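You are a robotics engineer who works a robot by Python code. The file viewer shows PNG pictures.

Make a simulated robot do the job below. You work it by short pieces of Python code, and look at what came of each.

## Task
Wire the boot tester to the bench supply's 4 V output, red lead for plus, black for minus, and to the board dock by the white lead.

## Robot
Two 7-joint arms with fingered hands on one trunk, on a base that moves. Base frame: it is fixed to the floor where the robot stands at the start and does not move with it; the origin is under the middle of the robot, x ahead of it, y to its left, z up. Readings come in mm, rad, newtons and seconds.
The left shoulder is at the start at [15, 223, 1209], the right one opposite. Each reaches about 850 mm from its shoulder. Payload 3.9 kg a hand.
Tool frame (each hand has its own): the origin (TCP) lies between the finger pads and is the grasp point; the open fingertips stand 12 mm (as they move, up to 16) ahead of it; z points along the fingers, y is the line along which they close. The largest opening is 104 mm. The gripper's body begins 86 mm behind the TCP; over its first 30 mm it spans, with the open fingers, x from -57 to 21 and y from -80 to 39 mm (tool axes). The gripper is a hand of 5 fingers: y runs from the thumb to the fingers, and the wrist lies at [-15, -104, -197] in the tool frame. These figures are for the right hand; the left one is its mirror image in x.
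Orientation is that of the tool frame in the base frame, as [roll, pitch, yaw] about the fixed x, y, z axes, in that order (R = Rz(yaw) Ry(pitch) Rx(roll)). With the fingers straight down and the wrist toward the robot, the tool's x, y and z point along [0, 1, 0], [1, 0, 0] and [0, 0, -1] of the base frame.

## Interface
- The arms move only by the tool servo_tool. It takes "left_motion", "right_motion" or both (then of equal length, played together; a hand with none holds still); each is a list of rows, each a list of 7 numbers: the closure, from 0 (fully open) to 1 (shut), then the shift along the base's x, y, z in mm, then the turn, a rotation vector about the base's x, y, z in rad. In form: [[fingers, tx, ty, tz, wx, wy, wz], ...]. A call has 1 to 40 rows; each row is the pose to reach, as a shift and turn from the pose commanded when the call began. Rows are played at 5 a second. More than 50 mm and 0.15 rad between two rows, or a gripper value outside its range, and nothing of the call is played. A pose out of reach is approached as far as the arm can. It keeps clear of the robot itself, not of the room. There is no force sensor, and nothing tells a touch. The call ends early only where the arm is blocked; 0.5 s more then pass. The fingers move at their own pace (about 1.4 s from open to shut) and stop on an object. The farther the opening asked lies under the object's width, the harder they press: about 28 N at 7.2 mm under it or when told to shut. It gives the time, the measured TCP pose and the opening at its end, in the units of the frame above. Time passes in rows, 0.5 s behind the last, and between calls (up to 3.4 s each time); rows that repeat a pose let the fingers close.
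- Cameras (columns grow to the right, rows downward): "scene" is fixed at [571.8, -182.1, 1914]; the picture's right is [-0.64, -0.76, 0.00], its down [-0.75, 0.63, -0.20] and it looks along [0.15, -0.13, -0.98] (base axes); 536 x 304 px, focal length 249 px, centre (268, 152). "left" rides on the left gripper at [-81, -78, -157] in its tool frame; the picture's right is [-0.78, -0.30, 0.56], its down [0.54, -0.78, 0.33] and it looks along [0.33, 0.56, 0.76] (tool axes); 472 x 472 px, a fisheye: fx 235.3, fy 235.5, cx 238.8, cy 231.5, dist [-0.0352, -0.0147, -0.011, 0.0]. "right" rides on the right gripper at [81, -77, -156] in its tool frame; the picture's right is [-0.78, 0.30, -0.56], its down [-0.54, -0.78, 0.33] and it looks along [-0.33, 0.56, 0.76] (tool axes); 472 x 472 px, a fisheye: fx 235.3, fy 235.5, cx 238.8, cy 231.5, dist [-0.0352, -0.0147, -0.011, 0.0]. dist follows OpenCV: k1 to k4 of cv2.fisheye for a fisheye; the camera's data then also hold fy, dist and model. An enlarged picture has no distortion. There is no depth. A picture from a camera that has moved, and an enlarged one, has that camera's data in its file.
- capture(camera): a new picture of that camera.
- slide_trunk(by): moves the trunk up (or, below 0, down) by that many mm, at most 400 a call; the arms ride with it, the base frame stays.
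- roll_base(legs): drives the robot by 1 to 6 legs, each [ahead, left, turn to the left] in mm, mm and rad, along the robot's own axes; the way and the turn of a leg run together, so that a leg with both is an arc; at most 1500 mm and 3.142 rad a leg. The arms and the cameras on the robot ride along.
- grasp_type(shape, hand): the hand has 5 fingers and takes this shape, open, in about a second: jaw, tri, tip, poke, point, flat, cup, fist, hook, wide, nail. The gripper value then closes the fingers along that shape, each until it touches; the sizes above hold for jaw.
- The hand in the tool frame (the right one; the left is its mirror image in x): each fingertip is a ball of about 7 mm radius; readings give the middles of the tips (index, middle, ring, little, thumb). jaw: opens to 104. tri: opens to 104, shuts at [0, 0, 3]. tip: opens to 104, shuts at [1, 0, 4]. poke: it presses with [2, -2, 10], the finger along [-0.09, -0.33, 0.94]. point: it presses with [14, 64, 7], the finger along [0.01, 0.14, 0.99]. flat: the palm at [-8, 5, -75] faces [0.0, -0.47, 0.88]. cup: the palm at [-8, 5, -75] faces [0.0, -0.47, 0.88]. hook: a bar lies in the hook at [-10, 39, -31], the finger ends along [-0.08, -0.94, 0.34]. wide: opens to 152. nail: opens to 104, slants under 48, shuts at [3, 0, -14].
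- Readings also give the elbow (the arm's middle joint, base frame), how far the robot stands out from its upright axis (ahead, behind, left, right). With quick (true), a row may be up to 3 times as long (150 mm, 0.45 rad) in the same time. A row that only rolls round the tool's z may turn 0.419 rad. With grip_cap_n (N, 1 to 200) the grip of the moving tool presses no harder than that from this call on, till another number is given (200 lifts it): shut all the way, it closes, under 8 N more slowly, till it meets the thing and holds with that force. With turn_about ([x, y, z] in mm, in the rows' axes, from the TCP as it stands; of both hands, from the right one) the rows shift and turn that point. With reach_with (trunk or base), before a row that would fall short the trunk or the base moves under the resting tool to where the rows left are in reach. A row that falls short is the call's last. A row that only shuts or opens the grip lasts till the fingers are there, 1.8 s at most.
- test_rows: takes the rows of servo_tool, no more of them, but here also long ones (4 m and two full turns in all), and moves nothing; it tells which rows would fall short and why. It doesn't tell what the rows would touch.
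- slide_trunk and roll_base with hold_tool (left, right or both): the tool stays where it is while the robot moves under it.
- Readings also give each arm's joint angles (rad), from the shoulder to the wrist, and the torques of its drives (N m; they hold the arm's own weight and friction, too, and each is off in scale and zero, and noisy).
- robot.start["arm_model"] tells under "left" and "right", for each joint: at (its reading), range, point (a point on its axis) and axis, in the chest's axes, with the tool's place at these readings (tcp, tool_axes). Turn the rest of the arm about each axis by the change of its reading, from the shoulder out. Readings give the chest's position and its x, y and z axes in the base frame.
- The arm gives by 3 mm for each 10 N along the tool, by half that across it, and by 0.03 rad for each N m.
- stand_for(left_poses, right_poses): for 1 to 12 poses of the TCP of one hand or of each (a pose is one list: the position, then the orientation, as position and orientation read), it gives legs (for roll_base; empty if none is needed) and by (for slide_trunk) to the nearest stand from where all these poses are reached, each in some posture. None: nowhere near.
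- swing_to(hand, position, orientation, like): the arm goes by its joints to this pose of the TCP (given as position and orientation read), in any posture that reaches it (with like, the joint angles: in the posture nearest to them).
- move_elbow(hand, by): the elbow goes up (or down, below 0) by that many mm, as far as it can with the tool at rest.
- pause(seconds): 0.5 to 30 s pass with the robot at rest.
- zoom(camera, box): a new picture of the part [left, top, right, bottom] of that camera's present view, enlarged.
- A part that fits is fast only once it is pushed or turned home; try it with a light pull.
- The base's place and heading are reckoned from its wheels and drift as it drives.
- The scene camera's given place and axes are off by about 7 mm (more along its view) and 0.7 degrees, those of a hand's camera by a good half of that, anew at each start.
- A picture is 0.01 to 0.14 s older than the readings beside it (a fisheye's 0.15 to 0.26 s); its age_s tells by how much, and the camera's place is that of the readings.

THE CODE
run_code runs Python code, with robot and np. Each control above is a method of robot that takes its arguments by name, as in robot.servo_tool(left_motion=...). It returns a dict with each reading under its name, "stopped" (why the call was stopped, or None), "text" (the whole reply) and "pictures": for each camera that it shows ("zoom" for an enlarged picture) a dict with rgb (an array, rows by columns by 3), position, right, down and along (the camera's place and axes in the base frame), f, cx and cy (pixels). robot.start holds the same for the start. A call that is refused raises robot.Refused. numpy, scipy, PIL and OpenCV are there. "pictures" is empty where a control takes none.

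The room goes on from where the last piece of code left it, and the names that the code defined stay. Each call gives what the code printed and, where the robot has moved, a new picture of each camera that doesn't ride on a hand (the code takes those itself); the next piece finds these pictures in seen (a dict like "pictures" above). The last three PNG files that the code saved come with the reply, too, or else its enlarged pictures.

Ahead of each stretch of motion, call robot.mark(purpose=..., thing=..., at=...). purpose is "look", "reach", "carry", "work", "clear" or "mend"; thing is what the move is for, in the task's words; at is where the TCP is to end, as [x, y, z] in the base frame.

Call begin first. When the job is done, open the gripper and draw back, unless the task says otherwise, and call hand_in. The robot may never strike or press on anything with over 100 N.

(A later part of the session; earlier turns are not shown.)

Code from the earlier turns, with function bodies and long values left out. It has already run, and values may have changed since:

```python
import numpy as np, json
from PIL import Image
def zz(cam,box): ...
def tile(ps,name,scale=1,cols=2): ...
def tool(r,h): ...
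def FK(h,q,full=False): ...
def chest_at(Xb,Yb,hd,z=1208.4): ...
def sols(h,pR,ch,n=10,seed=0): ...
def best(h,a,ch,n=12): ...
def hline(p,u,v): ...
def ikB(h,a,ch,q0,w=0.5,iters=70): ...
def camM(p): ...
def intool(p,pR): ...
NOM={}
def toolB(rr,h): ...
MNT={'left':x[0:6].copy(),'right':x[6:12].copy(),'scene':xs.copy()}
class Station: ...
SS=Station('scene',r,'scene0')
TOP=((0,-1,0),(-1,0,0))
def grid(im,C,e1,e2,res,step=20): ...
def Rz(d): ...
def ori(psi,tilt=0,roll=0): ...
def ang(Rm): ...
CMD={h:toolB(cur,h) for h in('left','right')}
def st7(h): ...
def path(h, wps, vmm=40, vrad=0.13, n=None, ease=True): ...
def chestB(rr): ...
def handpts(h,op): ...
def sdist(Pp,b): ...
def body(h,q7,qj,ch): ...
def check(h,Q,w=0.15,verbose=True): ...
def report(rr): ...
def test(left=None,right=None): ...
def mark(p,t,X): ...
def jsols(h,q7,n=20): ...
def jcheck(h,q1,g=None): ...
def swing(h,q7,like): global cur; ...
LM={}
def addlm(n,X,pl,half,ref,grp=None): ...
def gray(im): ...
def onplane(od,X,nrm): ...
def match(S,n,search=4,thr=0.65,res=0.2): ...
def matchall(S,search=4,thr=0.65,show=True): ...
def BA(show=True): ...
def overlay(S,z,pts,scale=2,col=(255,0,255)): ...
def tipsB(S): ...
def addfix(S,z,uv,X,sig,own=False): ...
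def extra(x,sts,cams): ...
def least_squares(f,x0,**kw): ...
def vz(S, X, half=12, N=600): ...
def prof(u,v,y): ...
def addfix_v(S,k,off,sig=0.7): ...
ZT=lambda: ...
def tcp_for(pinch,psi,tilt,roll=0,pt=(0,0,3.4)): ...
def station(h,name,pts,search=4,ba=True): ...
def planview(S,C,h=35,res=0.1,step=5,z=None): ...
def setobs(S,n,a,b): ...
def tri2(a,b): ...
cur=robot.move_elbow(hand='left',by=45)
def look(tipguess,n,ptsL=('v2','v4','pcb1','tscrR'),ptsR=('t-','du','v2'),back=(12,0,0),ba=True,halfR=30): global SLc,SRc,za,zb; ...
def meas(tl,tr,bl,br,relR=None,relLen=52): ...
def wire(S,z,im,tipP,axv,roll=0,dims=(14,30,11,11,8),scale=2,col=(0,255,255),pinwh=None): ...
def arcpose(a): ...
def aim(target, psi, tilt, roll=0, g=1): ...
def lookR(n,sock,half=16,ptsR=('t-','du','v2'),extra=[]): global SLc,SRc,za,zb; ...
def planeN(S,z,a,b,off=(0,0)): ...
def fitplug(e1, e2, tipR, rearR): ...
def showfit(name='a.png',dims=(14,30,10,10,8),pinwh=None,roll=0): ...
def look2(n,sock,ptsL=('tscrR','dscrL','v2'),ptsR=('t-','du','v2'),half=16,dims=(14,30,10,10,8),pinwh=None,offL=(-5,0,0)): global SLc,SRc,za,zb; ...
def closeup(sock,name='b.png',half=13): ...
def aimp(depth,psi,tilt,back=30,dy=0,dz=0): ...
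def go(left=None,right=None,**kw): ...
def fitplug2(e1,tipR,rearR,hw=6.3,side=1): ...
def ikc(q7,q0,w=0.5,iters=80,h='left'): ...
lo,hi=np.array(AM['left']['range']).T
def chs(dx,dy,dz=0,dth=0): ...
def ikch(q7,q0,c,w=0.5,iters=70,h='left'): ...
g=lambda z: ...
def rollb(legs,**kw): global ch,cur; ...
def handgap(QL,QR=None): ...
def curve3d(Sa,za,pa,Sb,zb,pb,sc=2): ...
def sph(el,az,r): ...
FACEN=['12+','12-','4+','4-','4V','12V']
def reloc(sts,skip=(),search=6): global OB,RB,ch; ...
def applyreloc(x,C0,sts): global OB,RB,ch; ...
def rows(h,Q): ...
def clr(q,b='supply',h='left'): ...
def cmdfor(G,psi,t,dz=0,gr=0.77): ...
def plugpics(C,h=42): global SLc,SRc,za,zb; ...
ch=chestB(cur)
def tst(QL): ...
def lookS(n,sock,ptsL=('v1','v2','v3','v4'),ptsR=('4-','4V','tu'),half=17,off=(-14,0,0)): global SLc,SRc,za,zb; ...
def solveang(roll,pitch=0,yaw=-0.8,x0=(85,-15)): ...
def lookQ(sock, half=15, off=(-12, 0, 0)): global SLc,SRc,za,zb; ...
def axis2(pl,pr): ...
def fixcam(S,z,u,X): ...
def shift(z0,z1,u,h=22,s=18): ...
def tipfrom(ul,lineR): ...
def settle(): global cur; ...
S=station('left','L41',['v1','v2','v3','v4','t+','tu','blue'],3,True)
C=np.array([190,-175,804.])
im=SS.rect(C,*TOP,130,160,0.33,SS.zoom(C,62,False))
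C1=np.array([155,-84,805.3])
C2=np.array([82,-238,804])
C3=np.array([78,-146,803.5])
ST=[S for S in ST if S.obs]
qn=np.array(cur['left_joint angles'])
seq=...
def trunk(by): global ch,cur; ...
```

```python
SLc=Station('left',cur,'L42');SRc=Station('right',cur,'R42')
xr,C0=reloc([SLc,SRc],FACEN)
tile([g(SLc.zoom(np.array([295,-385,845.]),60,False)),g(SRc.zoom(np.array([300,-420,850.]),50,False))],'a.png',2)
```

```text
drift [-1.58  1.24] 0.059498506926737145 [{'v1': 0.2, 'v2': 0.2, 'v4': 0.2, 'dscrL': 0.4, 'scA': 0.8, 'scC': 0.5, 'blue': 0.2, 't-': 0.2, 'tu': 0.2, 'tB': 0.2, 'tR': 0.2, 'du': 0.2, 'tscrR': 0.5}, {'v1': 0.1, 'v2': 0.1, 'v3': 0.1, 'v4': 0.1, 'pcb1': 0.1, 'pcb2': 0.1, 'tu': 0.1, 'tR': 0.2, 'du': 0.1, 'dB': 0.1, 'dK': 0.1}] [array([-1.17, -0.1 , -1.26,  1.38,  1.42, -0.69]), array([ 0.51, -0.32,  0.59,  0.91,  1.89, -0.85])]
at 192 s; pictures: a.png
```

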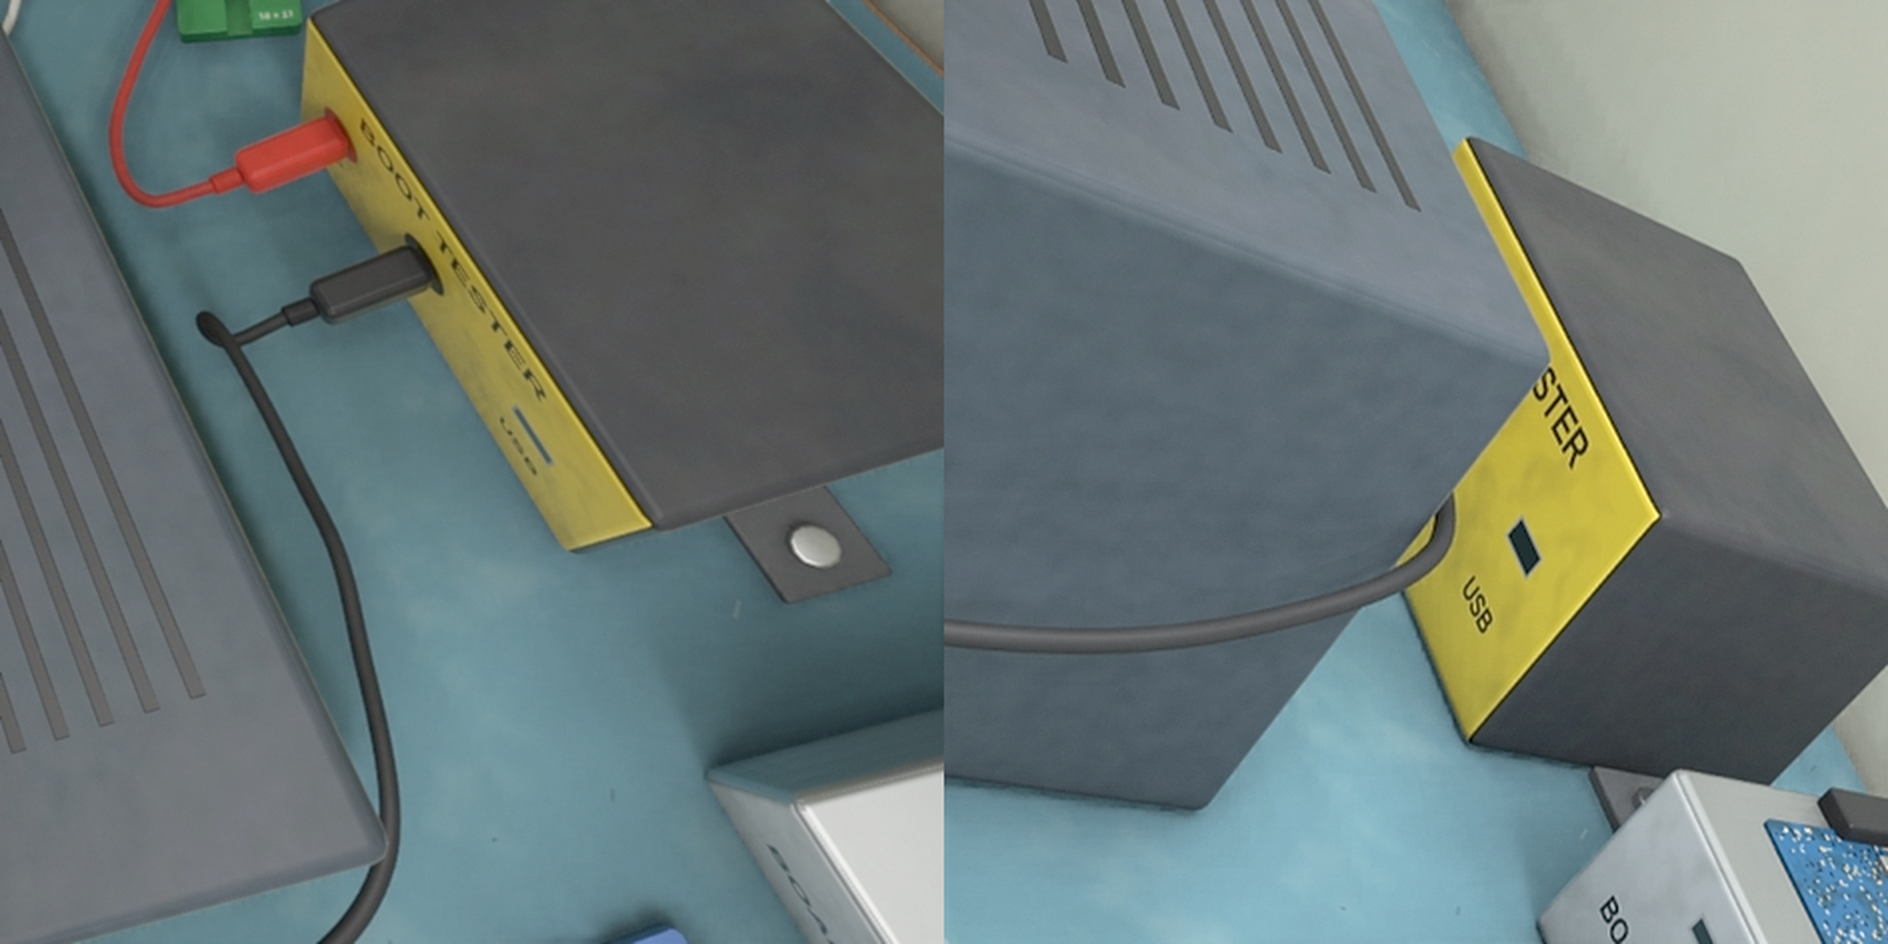

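```python
applyreloc(xr,C0,[SLc,SRc]);ST+=[SLc,SRc]
def camof(h,q): return np.array(q[:3])+ori(*q[3:6])@(NOM[h][0]+NOM[h][1]@MNT[h][:3])
def offaxis(h,q,X):
    M=ori(*q[3:6])@NOM[h][1];c=(X-camof(h,q))@M;return np.degrees(np.arccos(c[2]/np.linalg.norm(c))).round(),(c[:2]/c[2]).round(2)
qr=np.array(cur['right_joint angles'])
for q in([110,-700,880,66,0,-25],[100,-740,880,70,0,-25],[100,-690,885,62,0,-20],[90,-690,880,70,0,-20],[100,-720,870,65,0,-15]):
    print(q,camof('right',q).round(),offaxis('right',q,LM['4+']['X']),*ikch(q,qr,ch,h='right'))
P=np.array([159,-91,809.3]);T=tcp_for(P,83.5,42,0,(0,-1,4));print(T)
QL=path('left',[[175,-230,970,88,8,0,0.75],list(T+[3,-3,26])+[83.5,42,0,0.75]],vmm=42)
QR=path('right',[[100,-715,885,66,0,-22,0]],n=len(QL))
check('left',QL);check('right',QR);handgap(QL,QR);test(QL,QR)
```

```text
[110, -700, 880, 66, 0, -25] [ -27. -800.  994.] (np.float64(27.0), array([-0.29, -0.41])) [-0.3   0.28 -0.08  2.16 -2.08  1.07  2.22] 0.0 [-231. -966.  961.]
[100, -740, 880, 70, 0, -25] [ -30. -849.  994.] (np.float64(25.0), array([-0.23, -0.41])) [-0.33  0.54 -0.09  2.14 -1.84  0.95  2.16] 0.0 [ -219. -1043.   994.]
[100, -690, 885, 62, 0, -20] [ -39. -770. 1011.] (np.float64(28.0), array([-0.29, -0.45])) [-0.32  0.13 -0.08  2.25 -2.33  1.19  2.32] 0.0 [-246. -921.  953.]
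[90, -690, 880, 70, 0, -20] [ -37. -789. 1006.] (np.float64(23.0), array([-0.17, -0.39])) [-0.28  0.27 -0.13  2.2  -2.19  1.18  2.28] 0.0 [-226. -961.  958.]
[100, -720, 870, 65, 0, -15] [ -30. -797. 1007.] (np.float64(31.0), array([-0.21, -0.56])) [-0.29  0.24 -0.06  2.21 -2.27  1.24  2.33] 0.0 [-230. -953.  957.]
[161.77 -90.31 812.27]
left 10 rows ikerr 0.0 q [ 1.23  0.58 -1.98  0.72 -2.02  1.61 -1.72] elbow [  22. -232. 1163.] {'table': (29, 'itip', 9), 'supply': (42, 'ttip', 3), 'lwall': (54, 'mPIP', 9)}
right 10 rows ikerr 0.0 q [-0.32  0.26 -0.03  2.21 -2.12  1.16  2.25] elbow [-238. -963.  961.] {'table': (54, 'ttip', 9)}
handgap (201, 'wrist', 'iMCP', 0)
every row is in reach
left fingertips at the last pose, as now bent (base frame): [[961.0, -221.0, 836.0], [966.0, -257.0, 880.0], [959.0, -255.0, 897.0], [955.0, -252.0, 909.0], [935.0, -251.0, 836.0]]
right fingertips at the last pose, as now bent (base frame): [[578.0, -670.0, 903.0], [517.0, -715.0, 926.0], [519.0, -732.0, 932.0], [521.0, -744.0, 936.0], [483.0, -725.0, 859.0]]
at 192 s; pictures: scene
```

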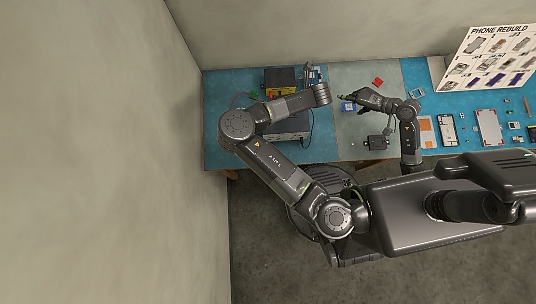

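```python
QR=path('right',[[100,-715,892,66,0,-22,0]],n=len(QL))
go(left=np.vstack([QL,QL[-1],QL[-1]]),right=np.vstack([QR,QR[-1],QR[-1]]),grip_cap_n=10)
S=Station('left',cur,'x');C=np.array([152,-90,805.3]);z=S.zoom(C,50,False)
tile([g({'rgb':planview(S,C,45,0.1,5,z)}),g({'rgb':overlay(S,z,[])})],'a.png',1)
tile([g(S.base)],'b.png',2,1)
```

```text
left at [162.63 -96.61 838.9 ] ang [83.64 42.   -0.02] err [-2.14 -3.3   0.63] open 25.4 q [ 1.3   0.56 -2.18  0.75 -1.86  1.56 -1.68] elb [  30. -235. 1182.]
right at [  98.92 -714.68  891.1 ] ang [ 66.16  -0.25 -22.44] err [-1.08  0.32 -0.9 ] open 103.9 q [-0.32  0.36 -0.09  2.23 -2.11  1.07  2.33] elb [-229. -995.  969.]
t 194.8 stopped None chest [-232.95 -654.31 1266.9 ] tipsL [[0.1, 19.3, 3.3], [1.0, -20.9, 3.1]]
tau [20.69, 3.3, 1.92, -3.75, -0.68, 0.3, -0.05]
at 195 s; pictures: scene, a.png, b.png
```

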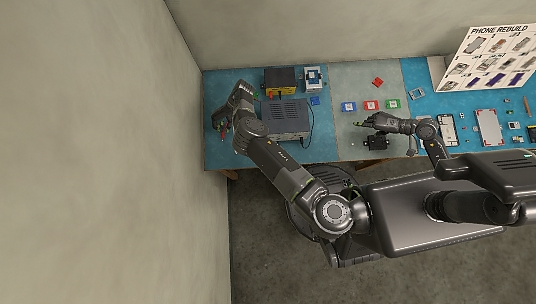

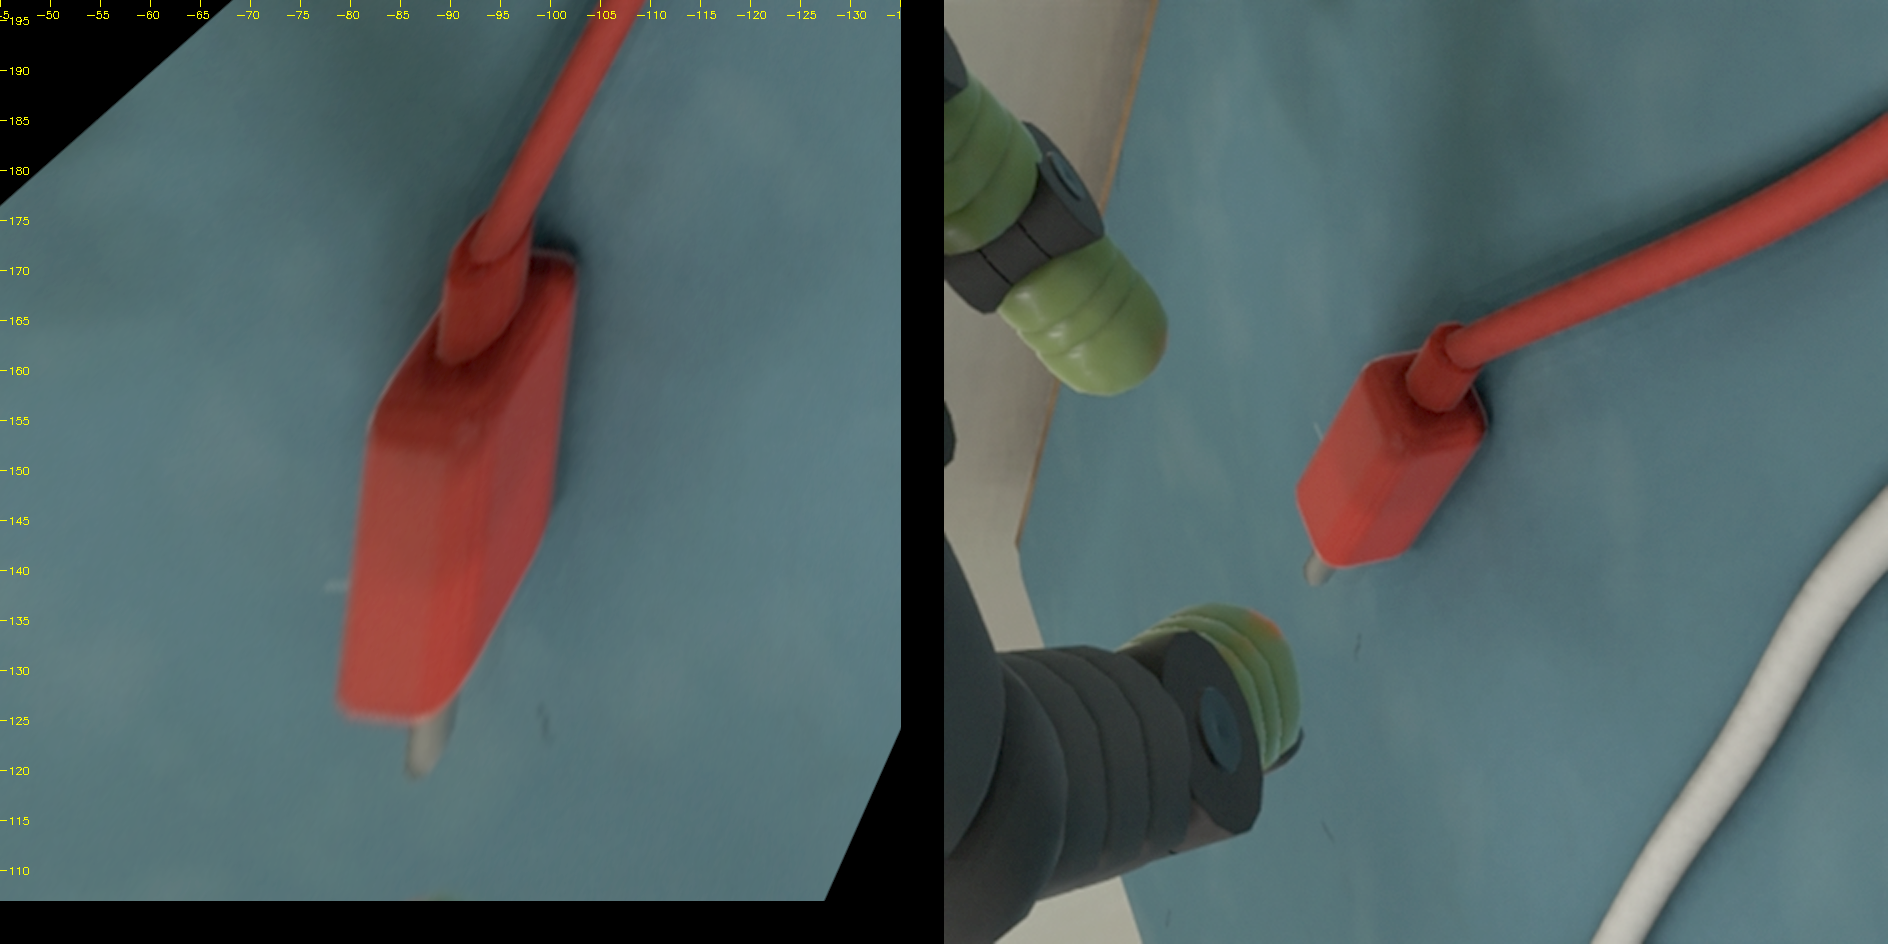

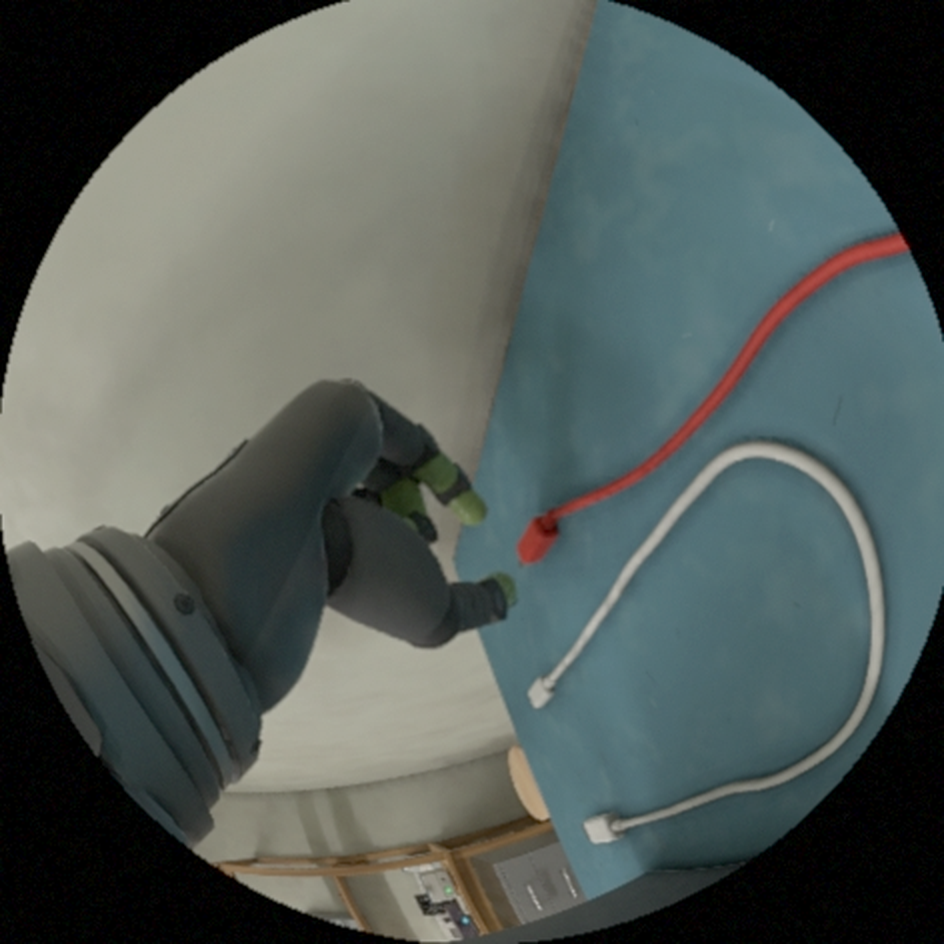

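```python
T=tcp_for([158,-92.5,808.8],82,42,0,(0,-1,4));Tc=T-[-1.5,-1.5,0.8];a=[82,42,0];print(T)
QL=np.array([list(Tc+[1,0,14])+[83,42,0,0.75],list(Tc+[0,0,4])+a+[0.75],list(Tc)+a+[0.76],list(Tc)+a+[1],list(Tc)+a+[1]]);check('left',QL)
go(left=QL,grip_cap_n=10)
S=Station('left',cur,'x');z=S.zoom(S.tool[0]+[-10,0,-5],42,False)
tile([g({'rgb':planview(S,C,45,0.1,5,z)}),g({'rgb':overlay(S,z,[])})],'a.png',1)
```

```text
[160.79 -91.88 811.77]
left 5 rows ikerr 0.0 q [ 1.15  0.53 -1.94  0.61 -2.06  1.55 -1.76] elbow [  21. -246. 1141.] {'table': (2, 'itip', 4), 'supply': (30, 'wrist', 2), 'lwall': (51, 'mPIP', 0), 'green': (49, 'cam', 4)}
left at [159.33 -93.32 812.1 ] ang [82.33 41.88  0.11] err [-2.96 -2.94  1.13] open 8.1 q [ 1.23  0.52 -2.17  0.65 -1.86  1.5  -1.71] elb [  29. -249. 1159.]
right at [  99.13 -715.14  891.3 ] ang [ 66.16  -0.25 -22.44] err [-0.87 -0.14 -0.7 ] open 103.9 q [-0.32  0.36 -0.09  2.23 -2.11  1.07  2.33] elb [-229. -995.  969.]
t 196.8 stopped None chest [-233.03 -654.37 1266.9 ] tipsL [[-0.9, 10.3, 3.6], [0.4, -12.9, 2.8]]
tau [20.39, 3.73, 1.64, -3.25, -0.54, 0.18, -0.04]
at 197 s; pictures: scene, a.png
```

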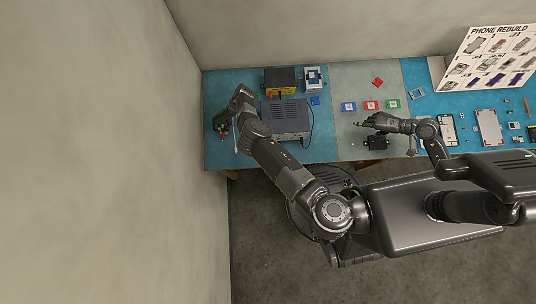

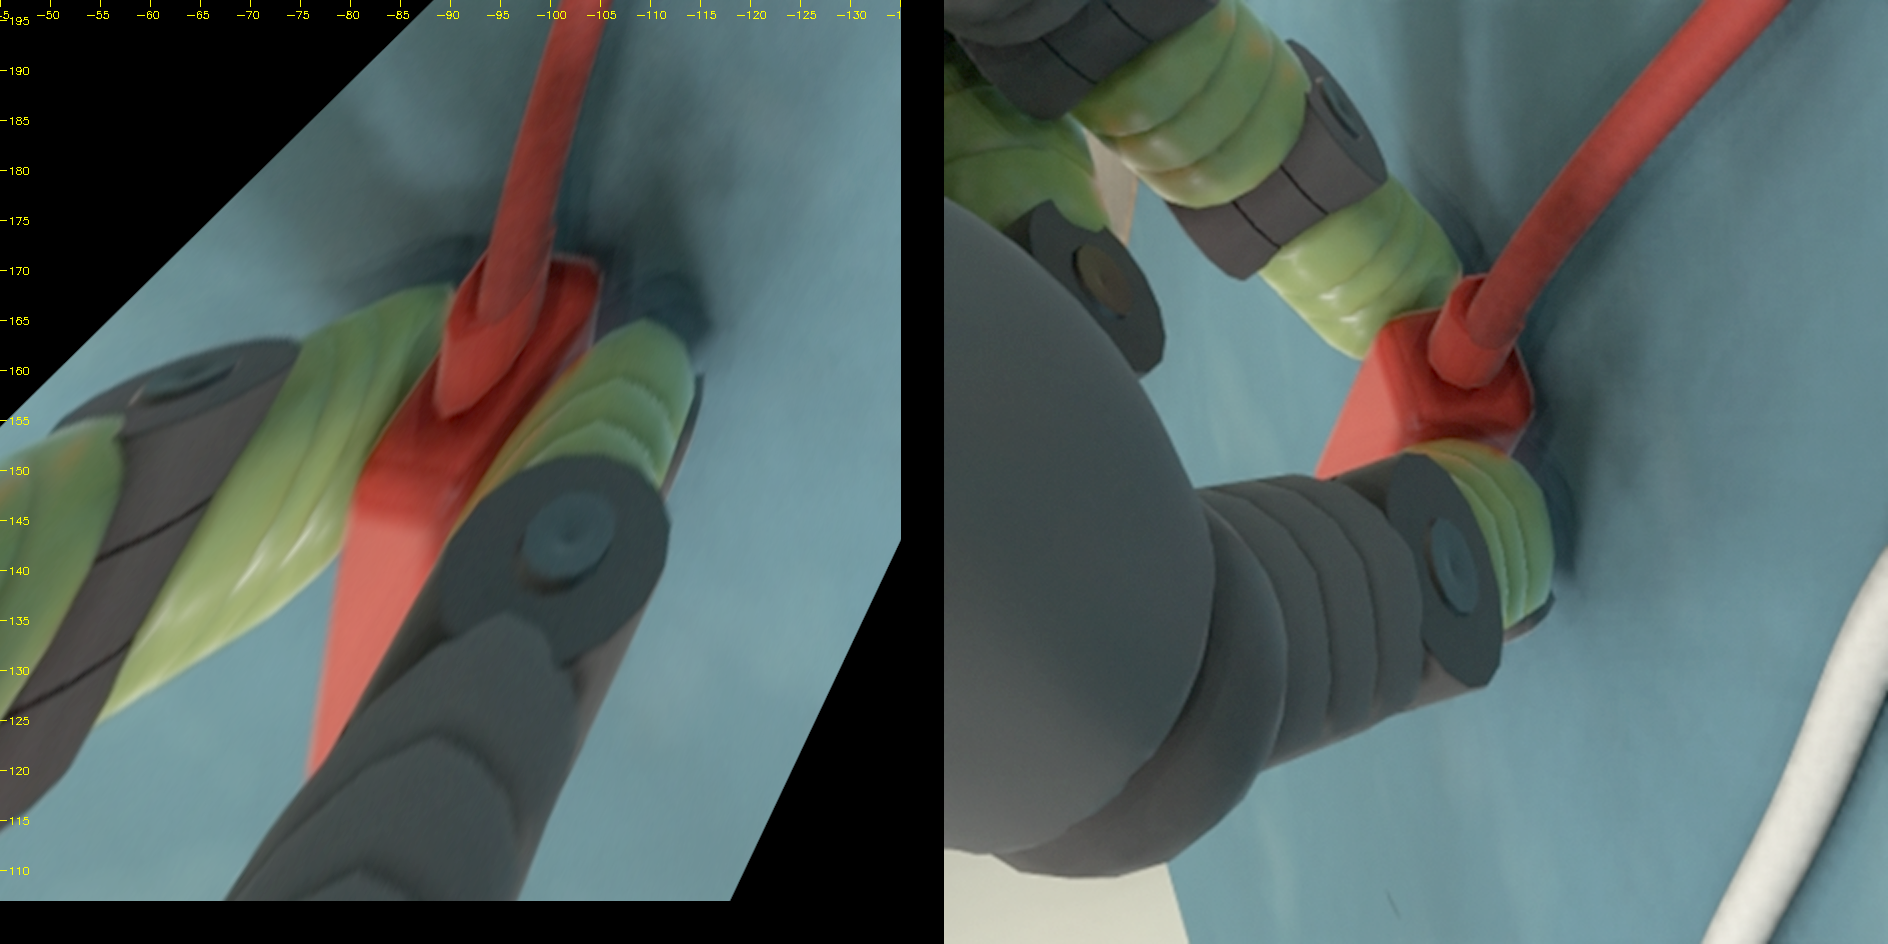

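```python
p,Rm=toolB(cur,'left');tipW=np.array([122.5,-88.5,806.3]);pin=(tipW-p)@Rm;ax=np.array([np.cos(np.radians(172)),np.sin(np.radians(172)),0])@Rm;print(pin,ax)
for rl in(8,16):
    WL=[[155,-98,845,85,42,2,1],[90,-160,965,118,46,rl,1],[12,-250,935,168,46,rl,1],[15,-335,865,215,42,3,1],[48,-400,850,266,43,0,1]]
    QL=path('left',WL,vmm=40,vrad=0.14);check('left',QL);handgap(QL);print(tst(QL))
```

```text
[23.78 -0.13 29.12] [0.74 0.01 0.67]
left 26 rows ikerr 1.2 q [ 0.43  1.38 -1.42  2.15 -0.65 -0.01  0.4 ] elbow [-223. -107. 1193.] {'table': (19, 'itip', 0), 'supply': (42, 'lPIP', 25), 'lwall': (49, 'elbow', 20)}
handgap (228, 'mPIP', 'itip', 25)
every row is in reach
left 27 rows ikerr 0.0 q [ 0.43  1.38 -1.42  2.15 -0.65 -0.01  0.41] elbow [-223. -107. 1193.] {'table': (18, 'itip', 0), 'supply': (42, 'lPIP', 26), 'lwall': (48, 'elbow', 13)}
handgap (228, 'mPIP', 'itip', 26)
every row is in reach
at 197 s; pictures: scene
```

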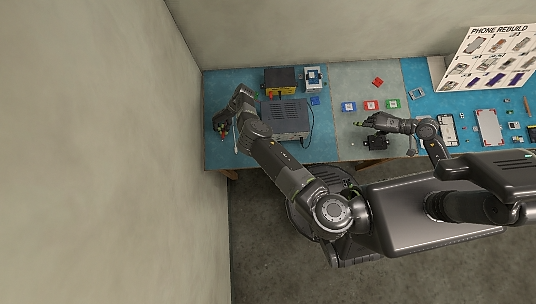

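```python
WL=[[155,-98,845,85,42,2,1],[90,-160,965,118,46,10,1],[12,-250,935,168,46,10,1],[15,-330,862,212,42,3,1]]
QL=path('left',WL,vmm=40,vrad=0.14)
mark('carry','red lead to the supply 4 V plus',[66,-402,846])
go(left=np.vstack([QL,QL[-1]]))
l=robot.capture(camera='left')['pictures']['left'];r=robot.capture(camera='right')['pictures']['right']
tile([g(l),r['rgb']],'b.png',2)
z=zz('scene',[195,65,345,170]);tile([z],'a.png',2,1)
```

```text
left at [  13.51 -333.05  862.7 ] ang [-148.2    41.73    3.11] err [-1.49 -3.05  0.7 ] open 9.5 q [ 1.23  1.34 -2.02  1.77 -0.74  1.03  0.  ] elb [-177. -106. 1233.]
right at [  97.88 -714.95  891.7 ] ang [ 66.14  -0.19 -22.21] err [-2.12  0.05 -0.3 ] open 103.9 q [-0.32  0.36 -0.1   2.22 -2.11  1.07  2.32] elb [-232. -994.  974.]
t 202.3 stopped None chest [-234.71 -654.62 1270.4 ] tipsL [[-0.9, 10.3, 3.6], [-0.3, -12.7, 1.9]]
tau [10.7, 4.32, 4.24, 0.08, 0.92, 0.21, 0.0]
at 203 s; pictures: scene, b.png, a.png
```

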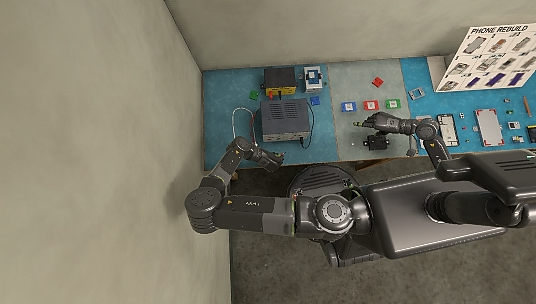

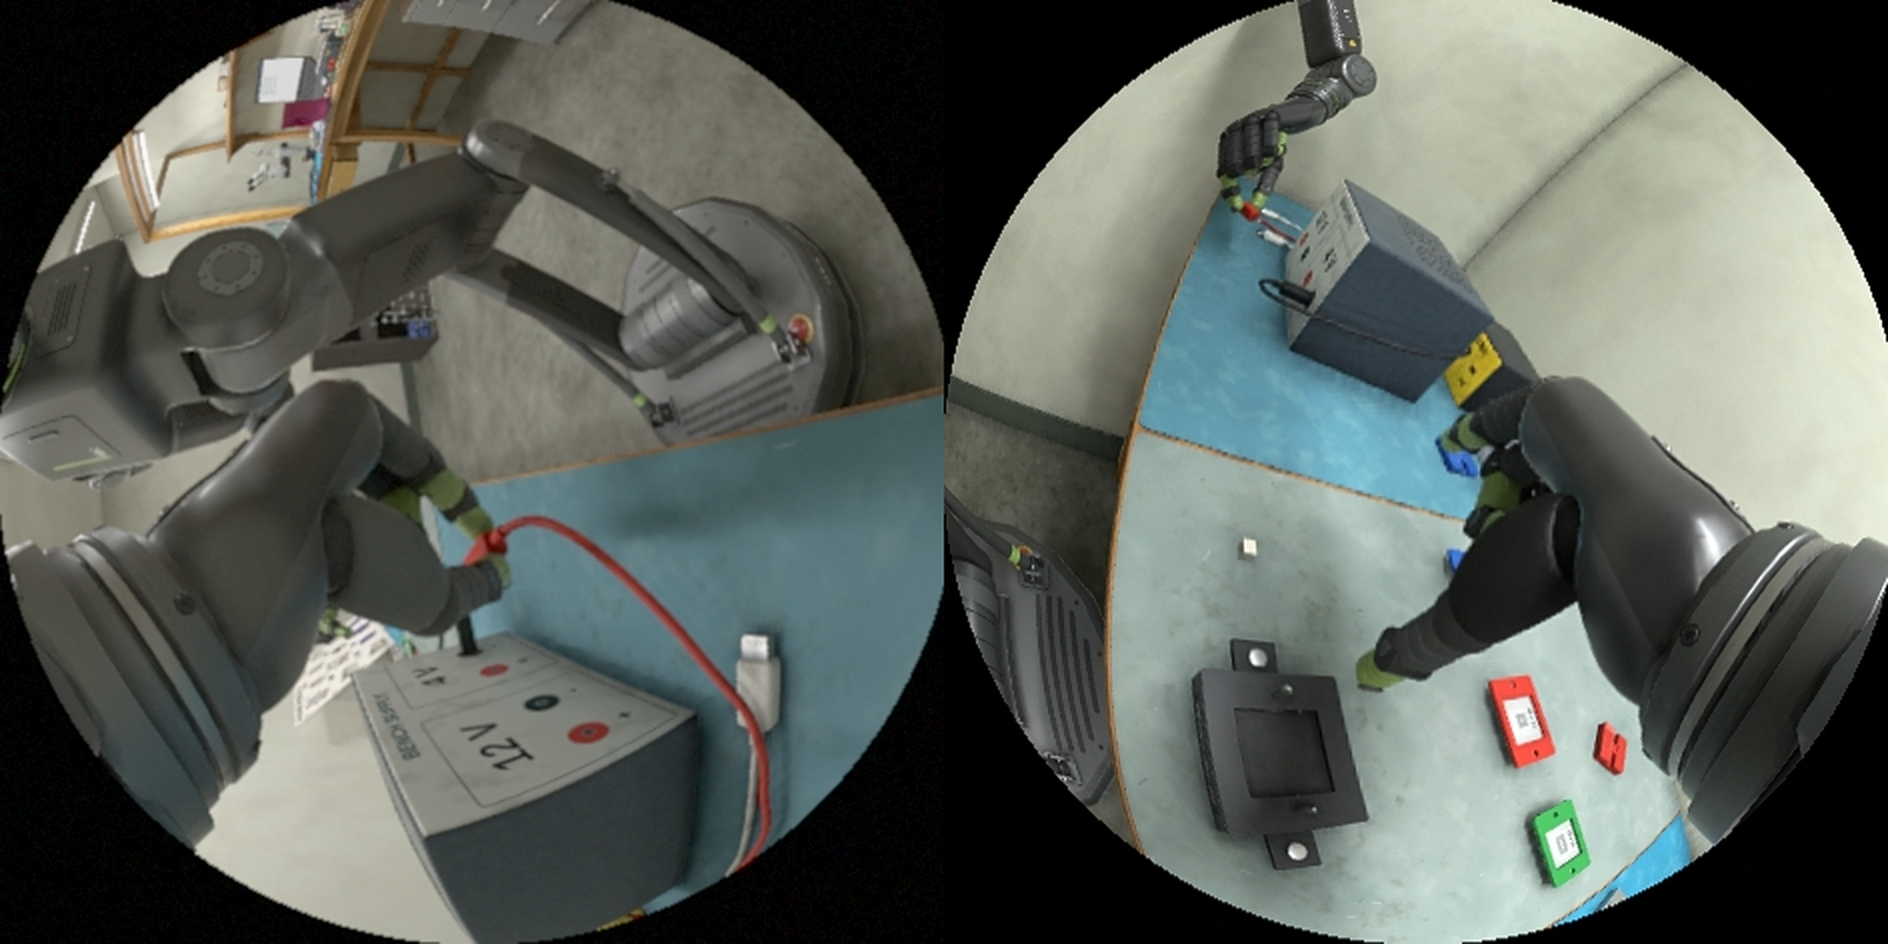

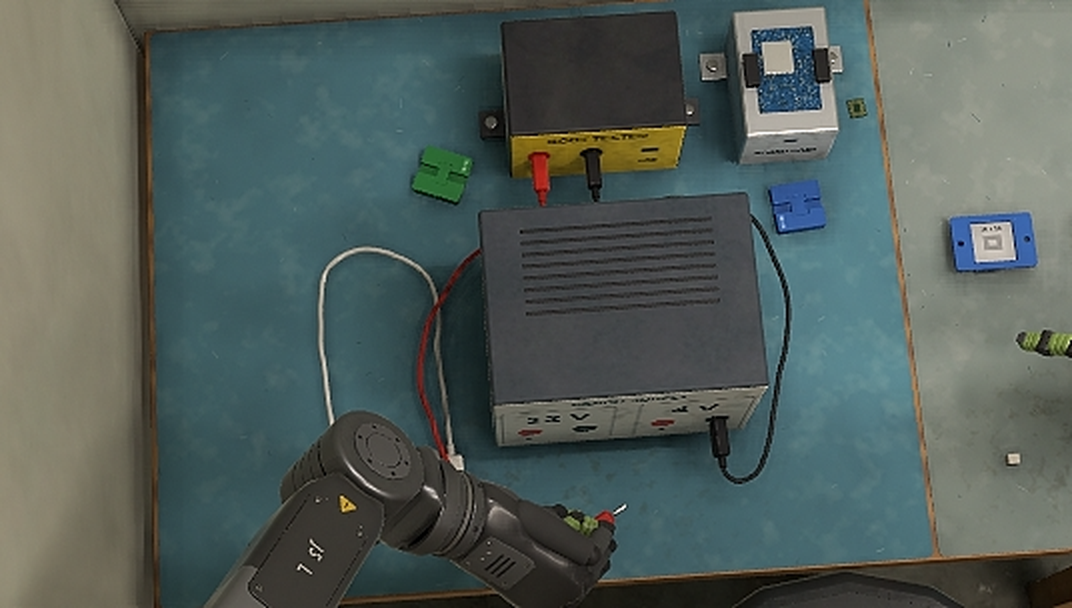

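```python
SLc=Station('left',cur,'L');SRc=Station('right',cur,'R');p,Rm=SLc.tool
za=SLc.zoom(p+Rm@pin*0.2,39,False);zb=SRc.zoom(p+Rm@pin*0.3,14,False);showfit()
zs=SS.zoom(p+Rm@pin,12,False);tile([wire(SS,zs,overlay(SS,zs,[]),p+Rm@pin,Rm@ax,0,dims=(13,30,10,10,8))],'b.png',1,1)
```

```text
at 204 s; pictures: a.png, b.png
```

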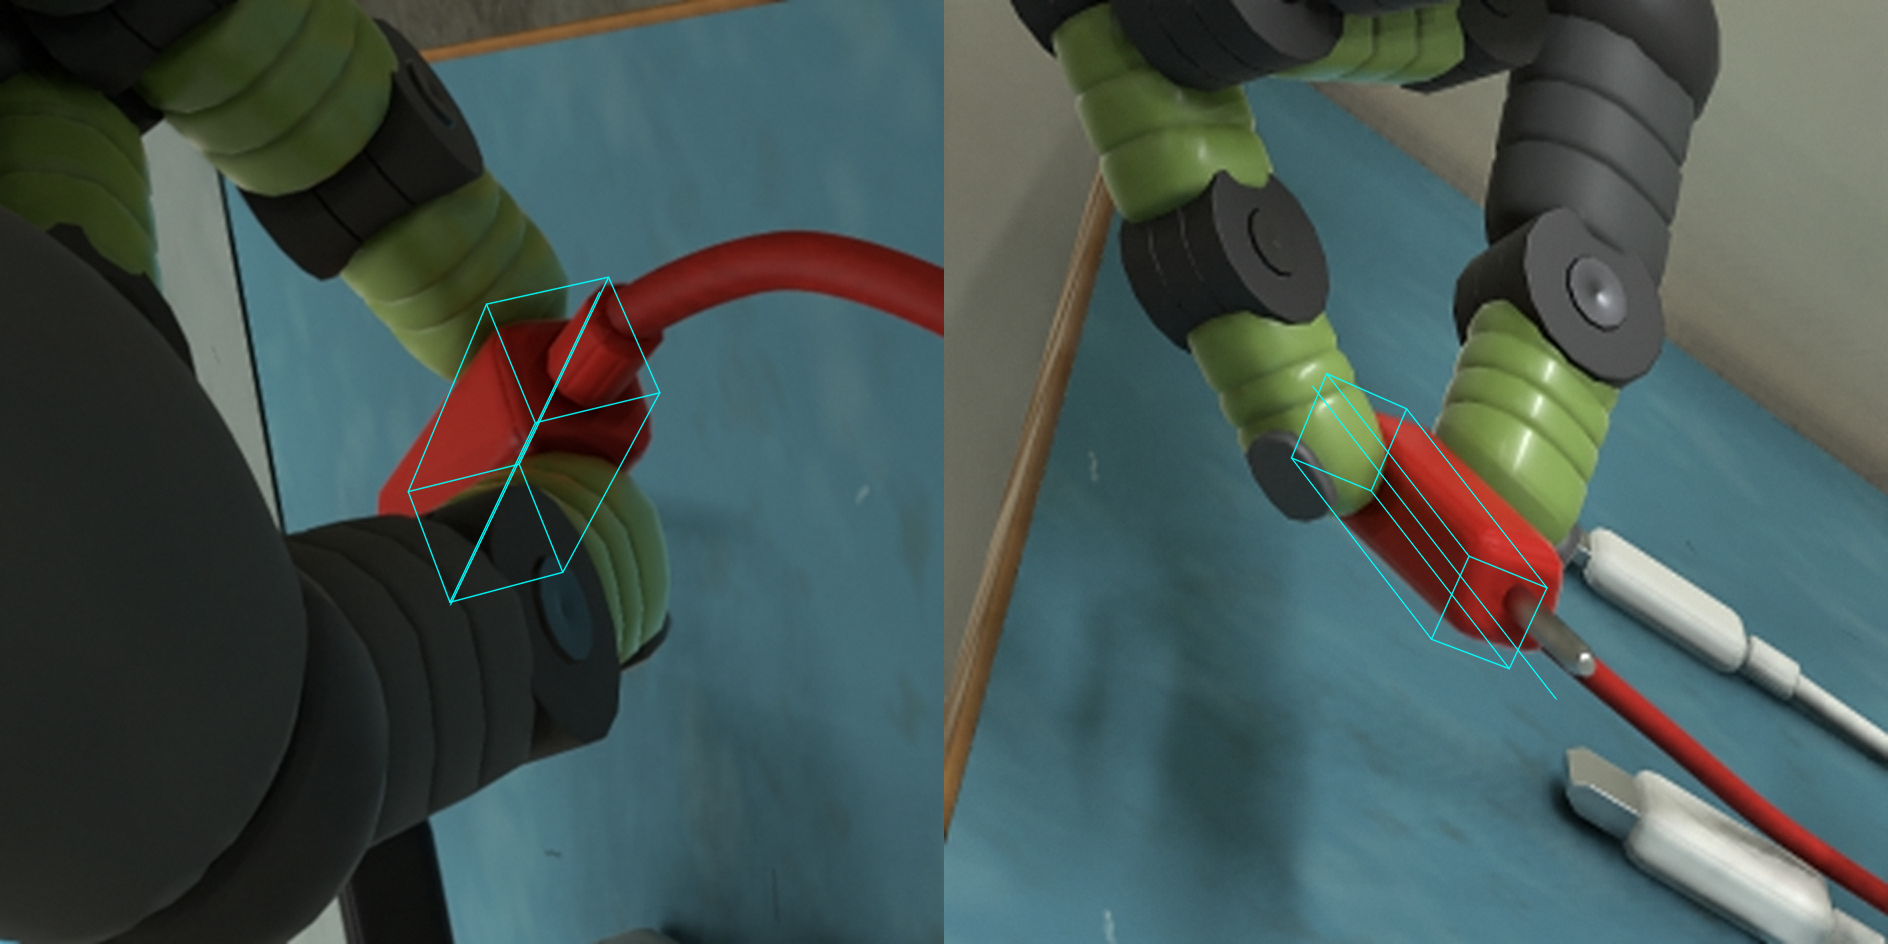

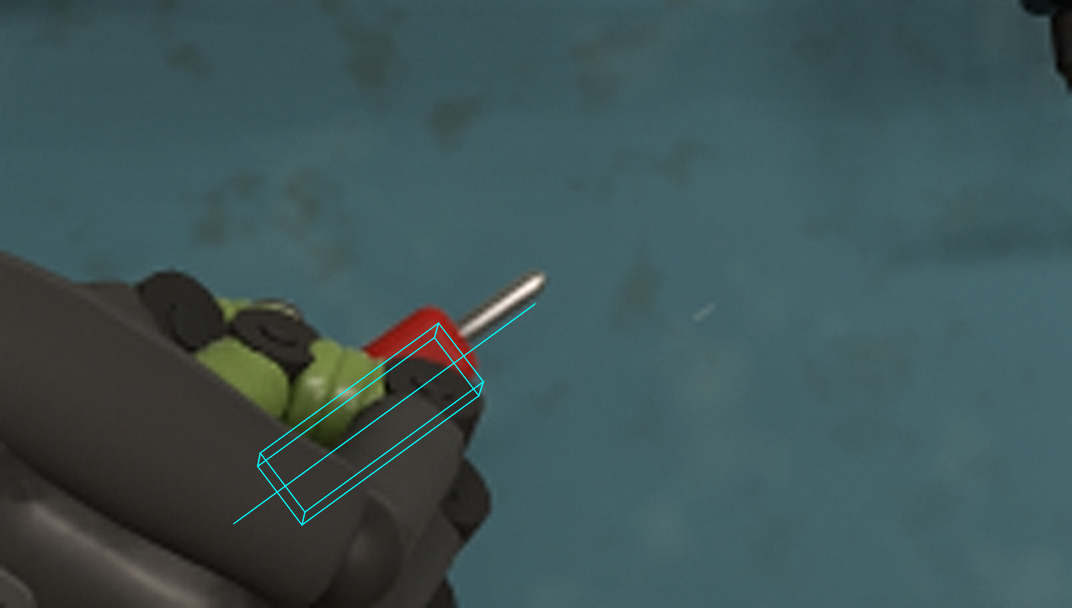

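```python
def measSR(ts,tr,bs,br):
    tip=tri2((SS,zs,np.array(ts)/2),(SRc,zb,(np.array(tr)-[944,0])/2));base=tri2((SS,zs,np.array(bs)/2),(SRc,zb,(np.array(br)-[944,0])/2))
    d=tip[0]-base[0];print('tip',tip,'len',np.linalg.norm(d).round(1),'yaw',np.degrees(np.arctan2(d[1],d[0])).round(1),'pitch',np.degrees(np.arcsin(d[2]/np.linalg.norm(d))).round(1))
    return tip[0],d/np.linalg.norm(d)
tipW,a=measSR((541,277),(1588,664),(463,334),(1520,605))
rel=onplane(SLc.ray(za,*(np.array([632,315])/2)),tipW,np.cross(a,[0,0,1]));d=tipW-rel;print(rel,np.linalg.norm(d),np.degrees(np.arcsin(d[2]/np.linalg.norm(d))))
pin=(tipW-p)@Rm;ax=a@Rm;print(pin,ax,pin-36*ax,SS.pose()[0])
sk=LM['4+']['X'].copy()
ps,tl=solveang(-8,0,-4,(265,40));print(ps,tl)
q=aim(sk+[-13,1,-2],ps,tl,-8);print(q)
CMD['left']=(CMD['left'][0],CMD['left'][1]);q[3]-=360
QL=path('left',[[32,-375,848,-120,41,-4,1],q],vmm=25,vrad=0.13);check('left',QL);print(tst(QL))
```

```text
tip (array([  35.3 , -364.94,  862.31]), [0.7, 0.7]) len 13.0 yaw -59.7 pitch 9.9
[   8.23 -318.56  855.49] 54.1338841872143 7.234647362595951
[28.48 -1.69 26.05] [0.85 0.02 0.53] [-2.13 -2.3   7.1 ] [-173.53 -273.15 1915.5 ]
266.98728763644755 31.615042833691938
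[  52.19 -396.51  847.26  266.99   31.62   -8.      1.  ]
left 10 rows ikerr 0.0 q [ 0.61  1.35 -1.5   2.04 -0.74  0.23  0.77] elbow [-209. -108. 1196.] {'table': (38, 'ttip', 9), 'supply': (24, 'lPIP', 9), 'lwall': (51, 'elbow', 0)}
every row is in reach
at 204 s; pictures: scene
```

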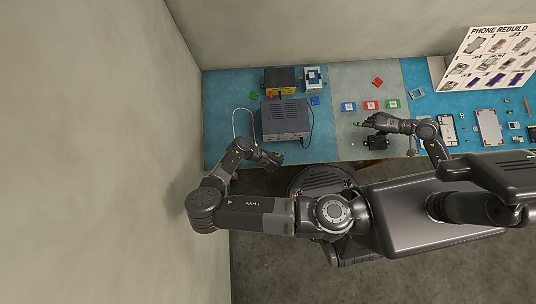

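```python
go(left=np.vstack([QL,QL[-1],QL[-1]]))
def lookU(sock,half=13,off=(-14,0,0)):
    global SLc,SRc,za,zb,zs
    SLc=Station('left',cur,'L');SRc=Station('right',cur,'R');X=LM[sock]['X'];p,Rm=SLc.tool
    za=SLc.zoom(p+Rm@pin*0.4,48,False);zb=SRc.zoom(X+off,half,False);zs=SS.zoom(X+[-8,0,0],8,False)
    print('pred rel socket',p+Rm@pin-X)
    tile([g({'rgb':overlay(SLc,za,[np.r_[X,0.4]])}),g({'rgb':overlay(SRc,zb,[np.r_[X,0.3]])})],'a.png',1)
    tile([g({'rgb':overlay(SS,zs,[np.r_[X,0.3]])})],'b.png',1,1)
lookU('4+')
```

```text
left at [  50.45 -400.13  847.6 ] ang [-92.82  31.43  -8.41] err [-1.74 -3.62  0.34] open 9.8 q [ 1.02  1.34 -1.97  2.05 -0.26  0.18  0.34] elb [-185. -109. 1215.]
right at [  97.85 -715.09  891.7 ] ang [ 66.14  -0.19 -22.21] err [-2.15 -0.09 -0.3 ] open 103.9 q [-0.32  0.36 -0.1   2.22 -2.11  1.07  2.32] elb [-232. -994.  974.]
t 206.1 stopped None chest [-234.82 -654.82 1270.4 ] tipsL [[-0.9, 10.3, 3.6], [0.0, -13.2, 4.0]]
tau [9.13, 6.15, 3.84, 1.42, 0.28, 0.26, 0.01]
pred rel socket [-13.17   0.55  -2.3 ]
at 206 s; pictures: scene, a.png, b.png
```

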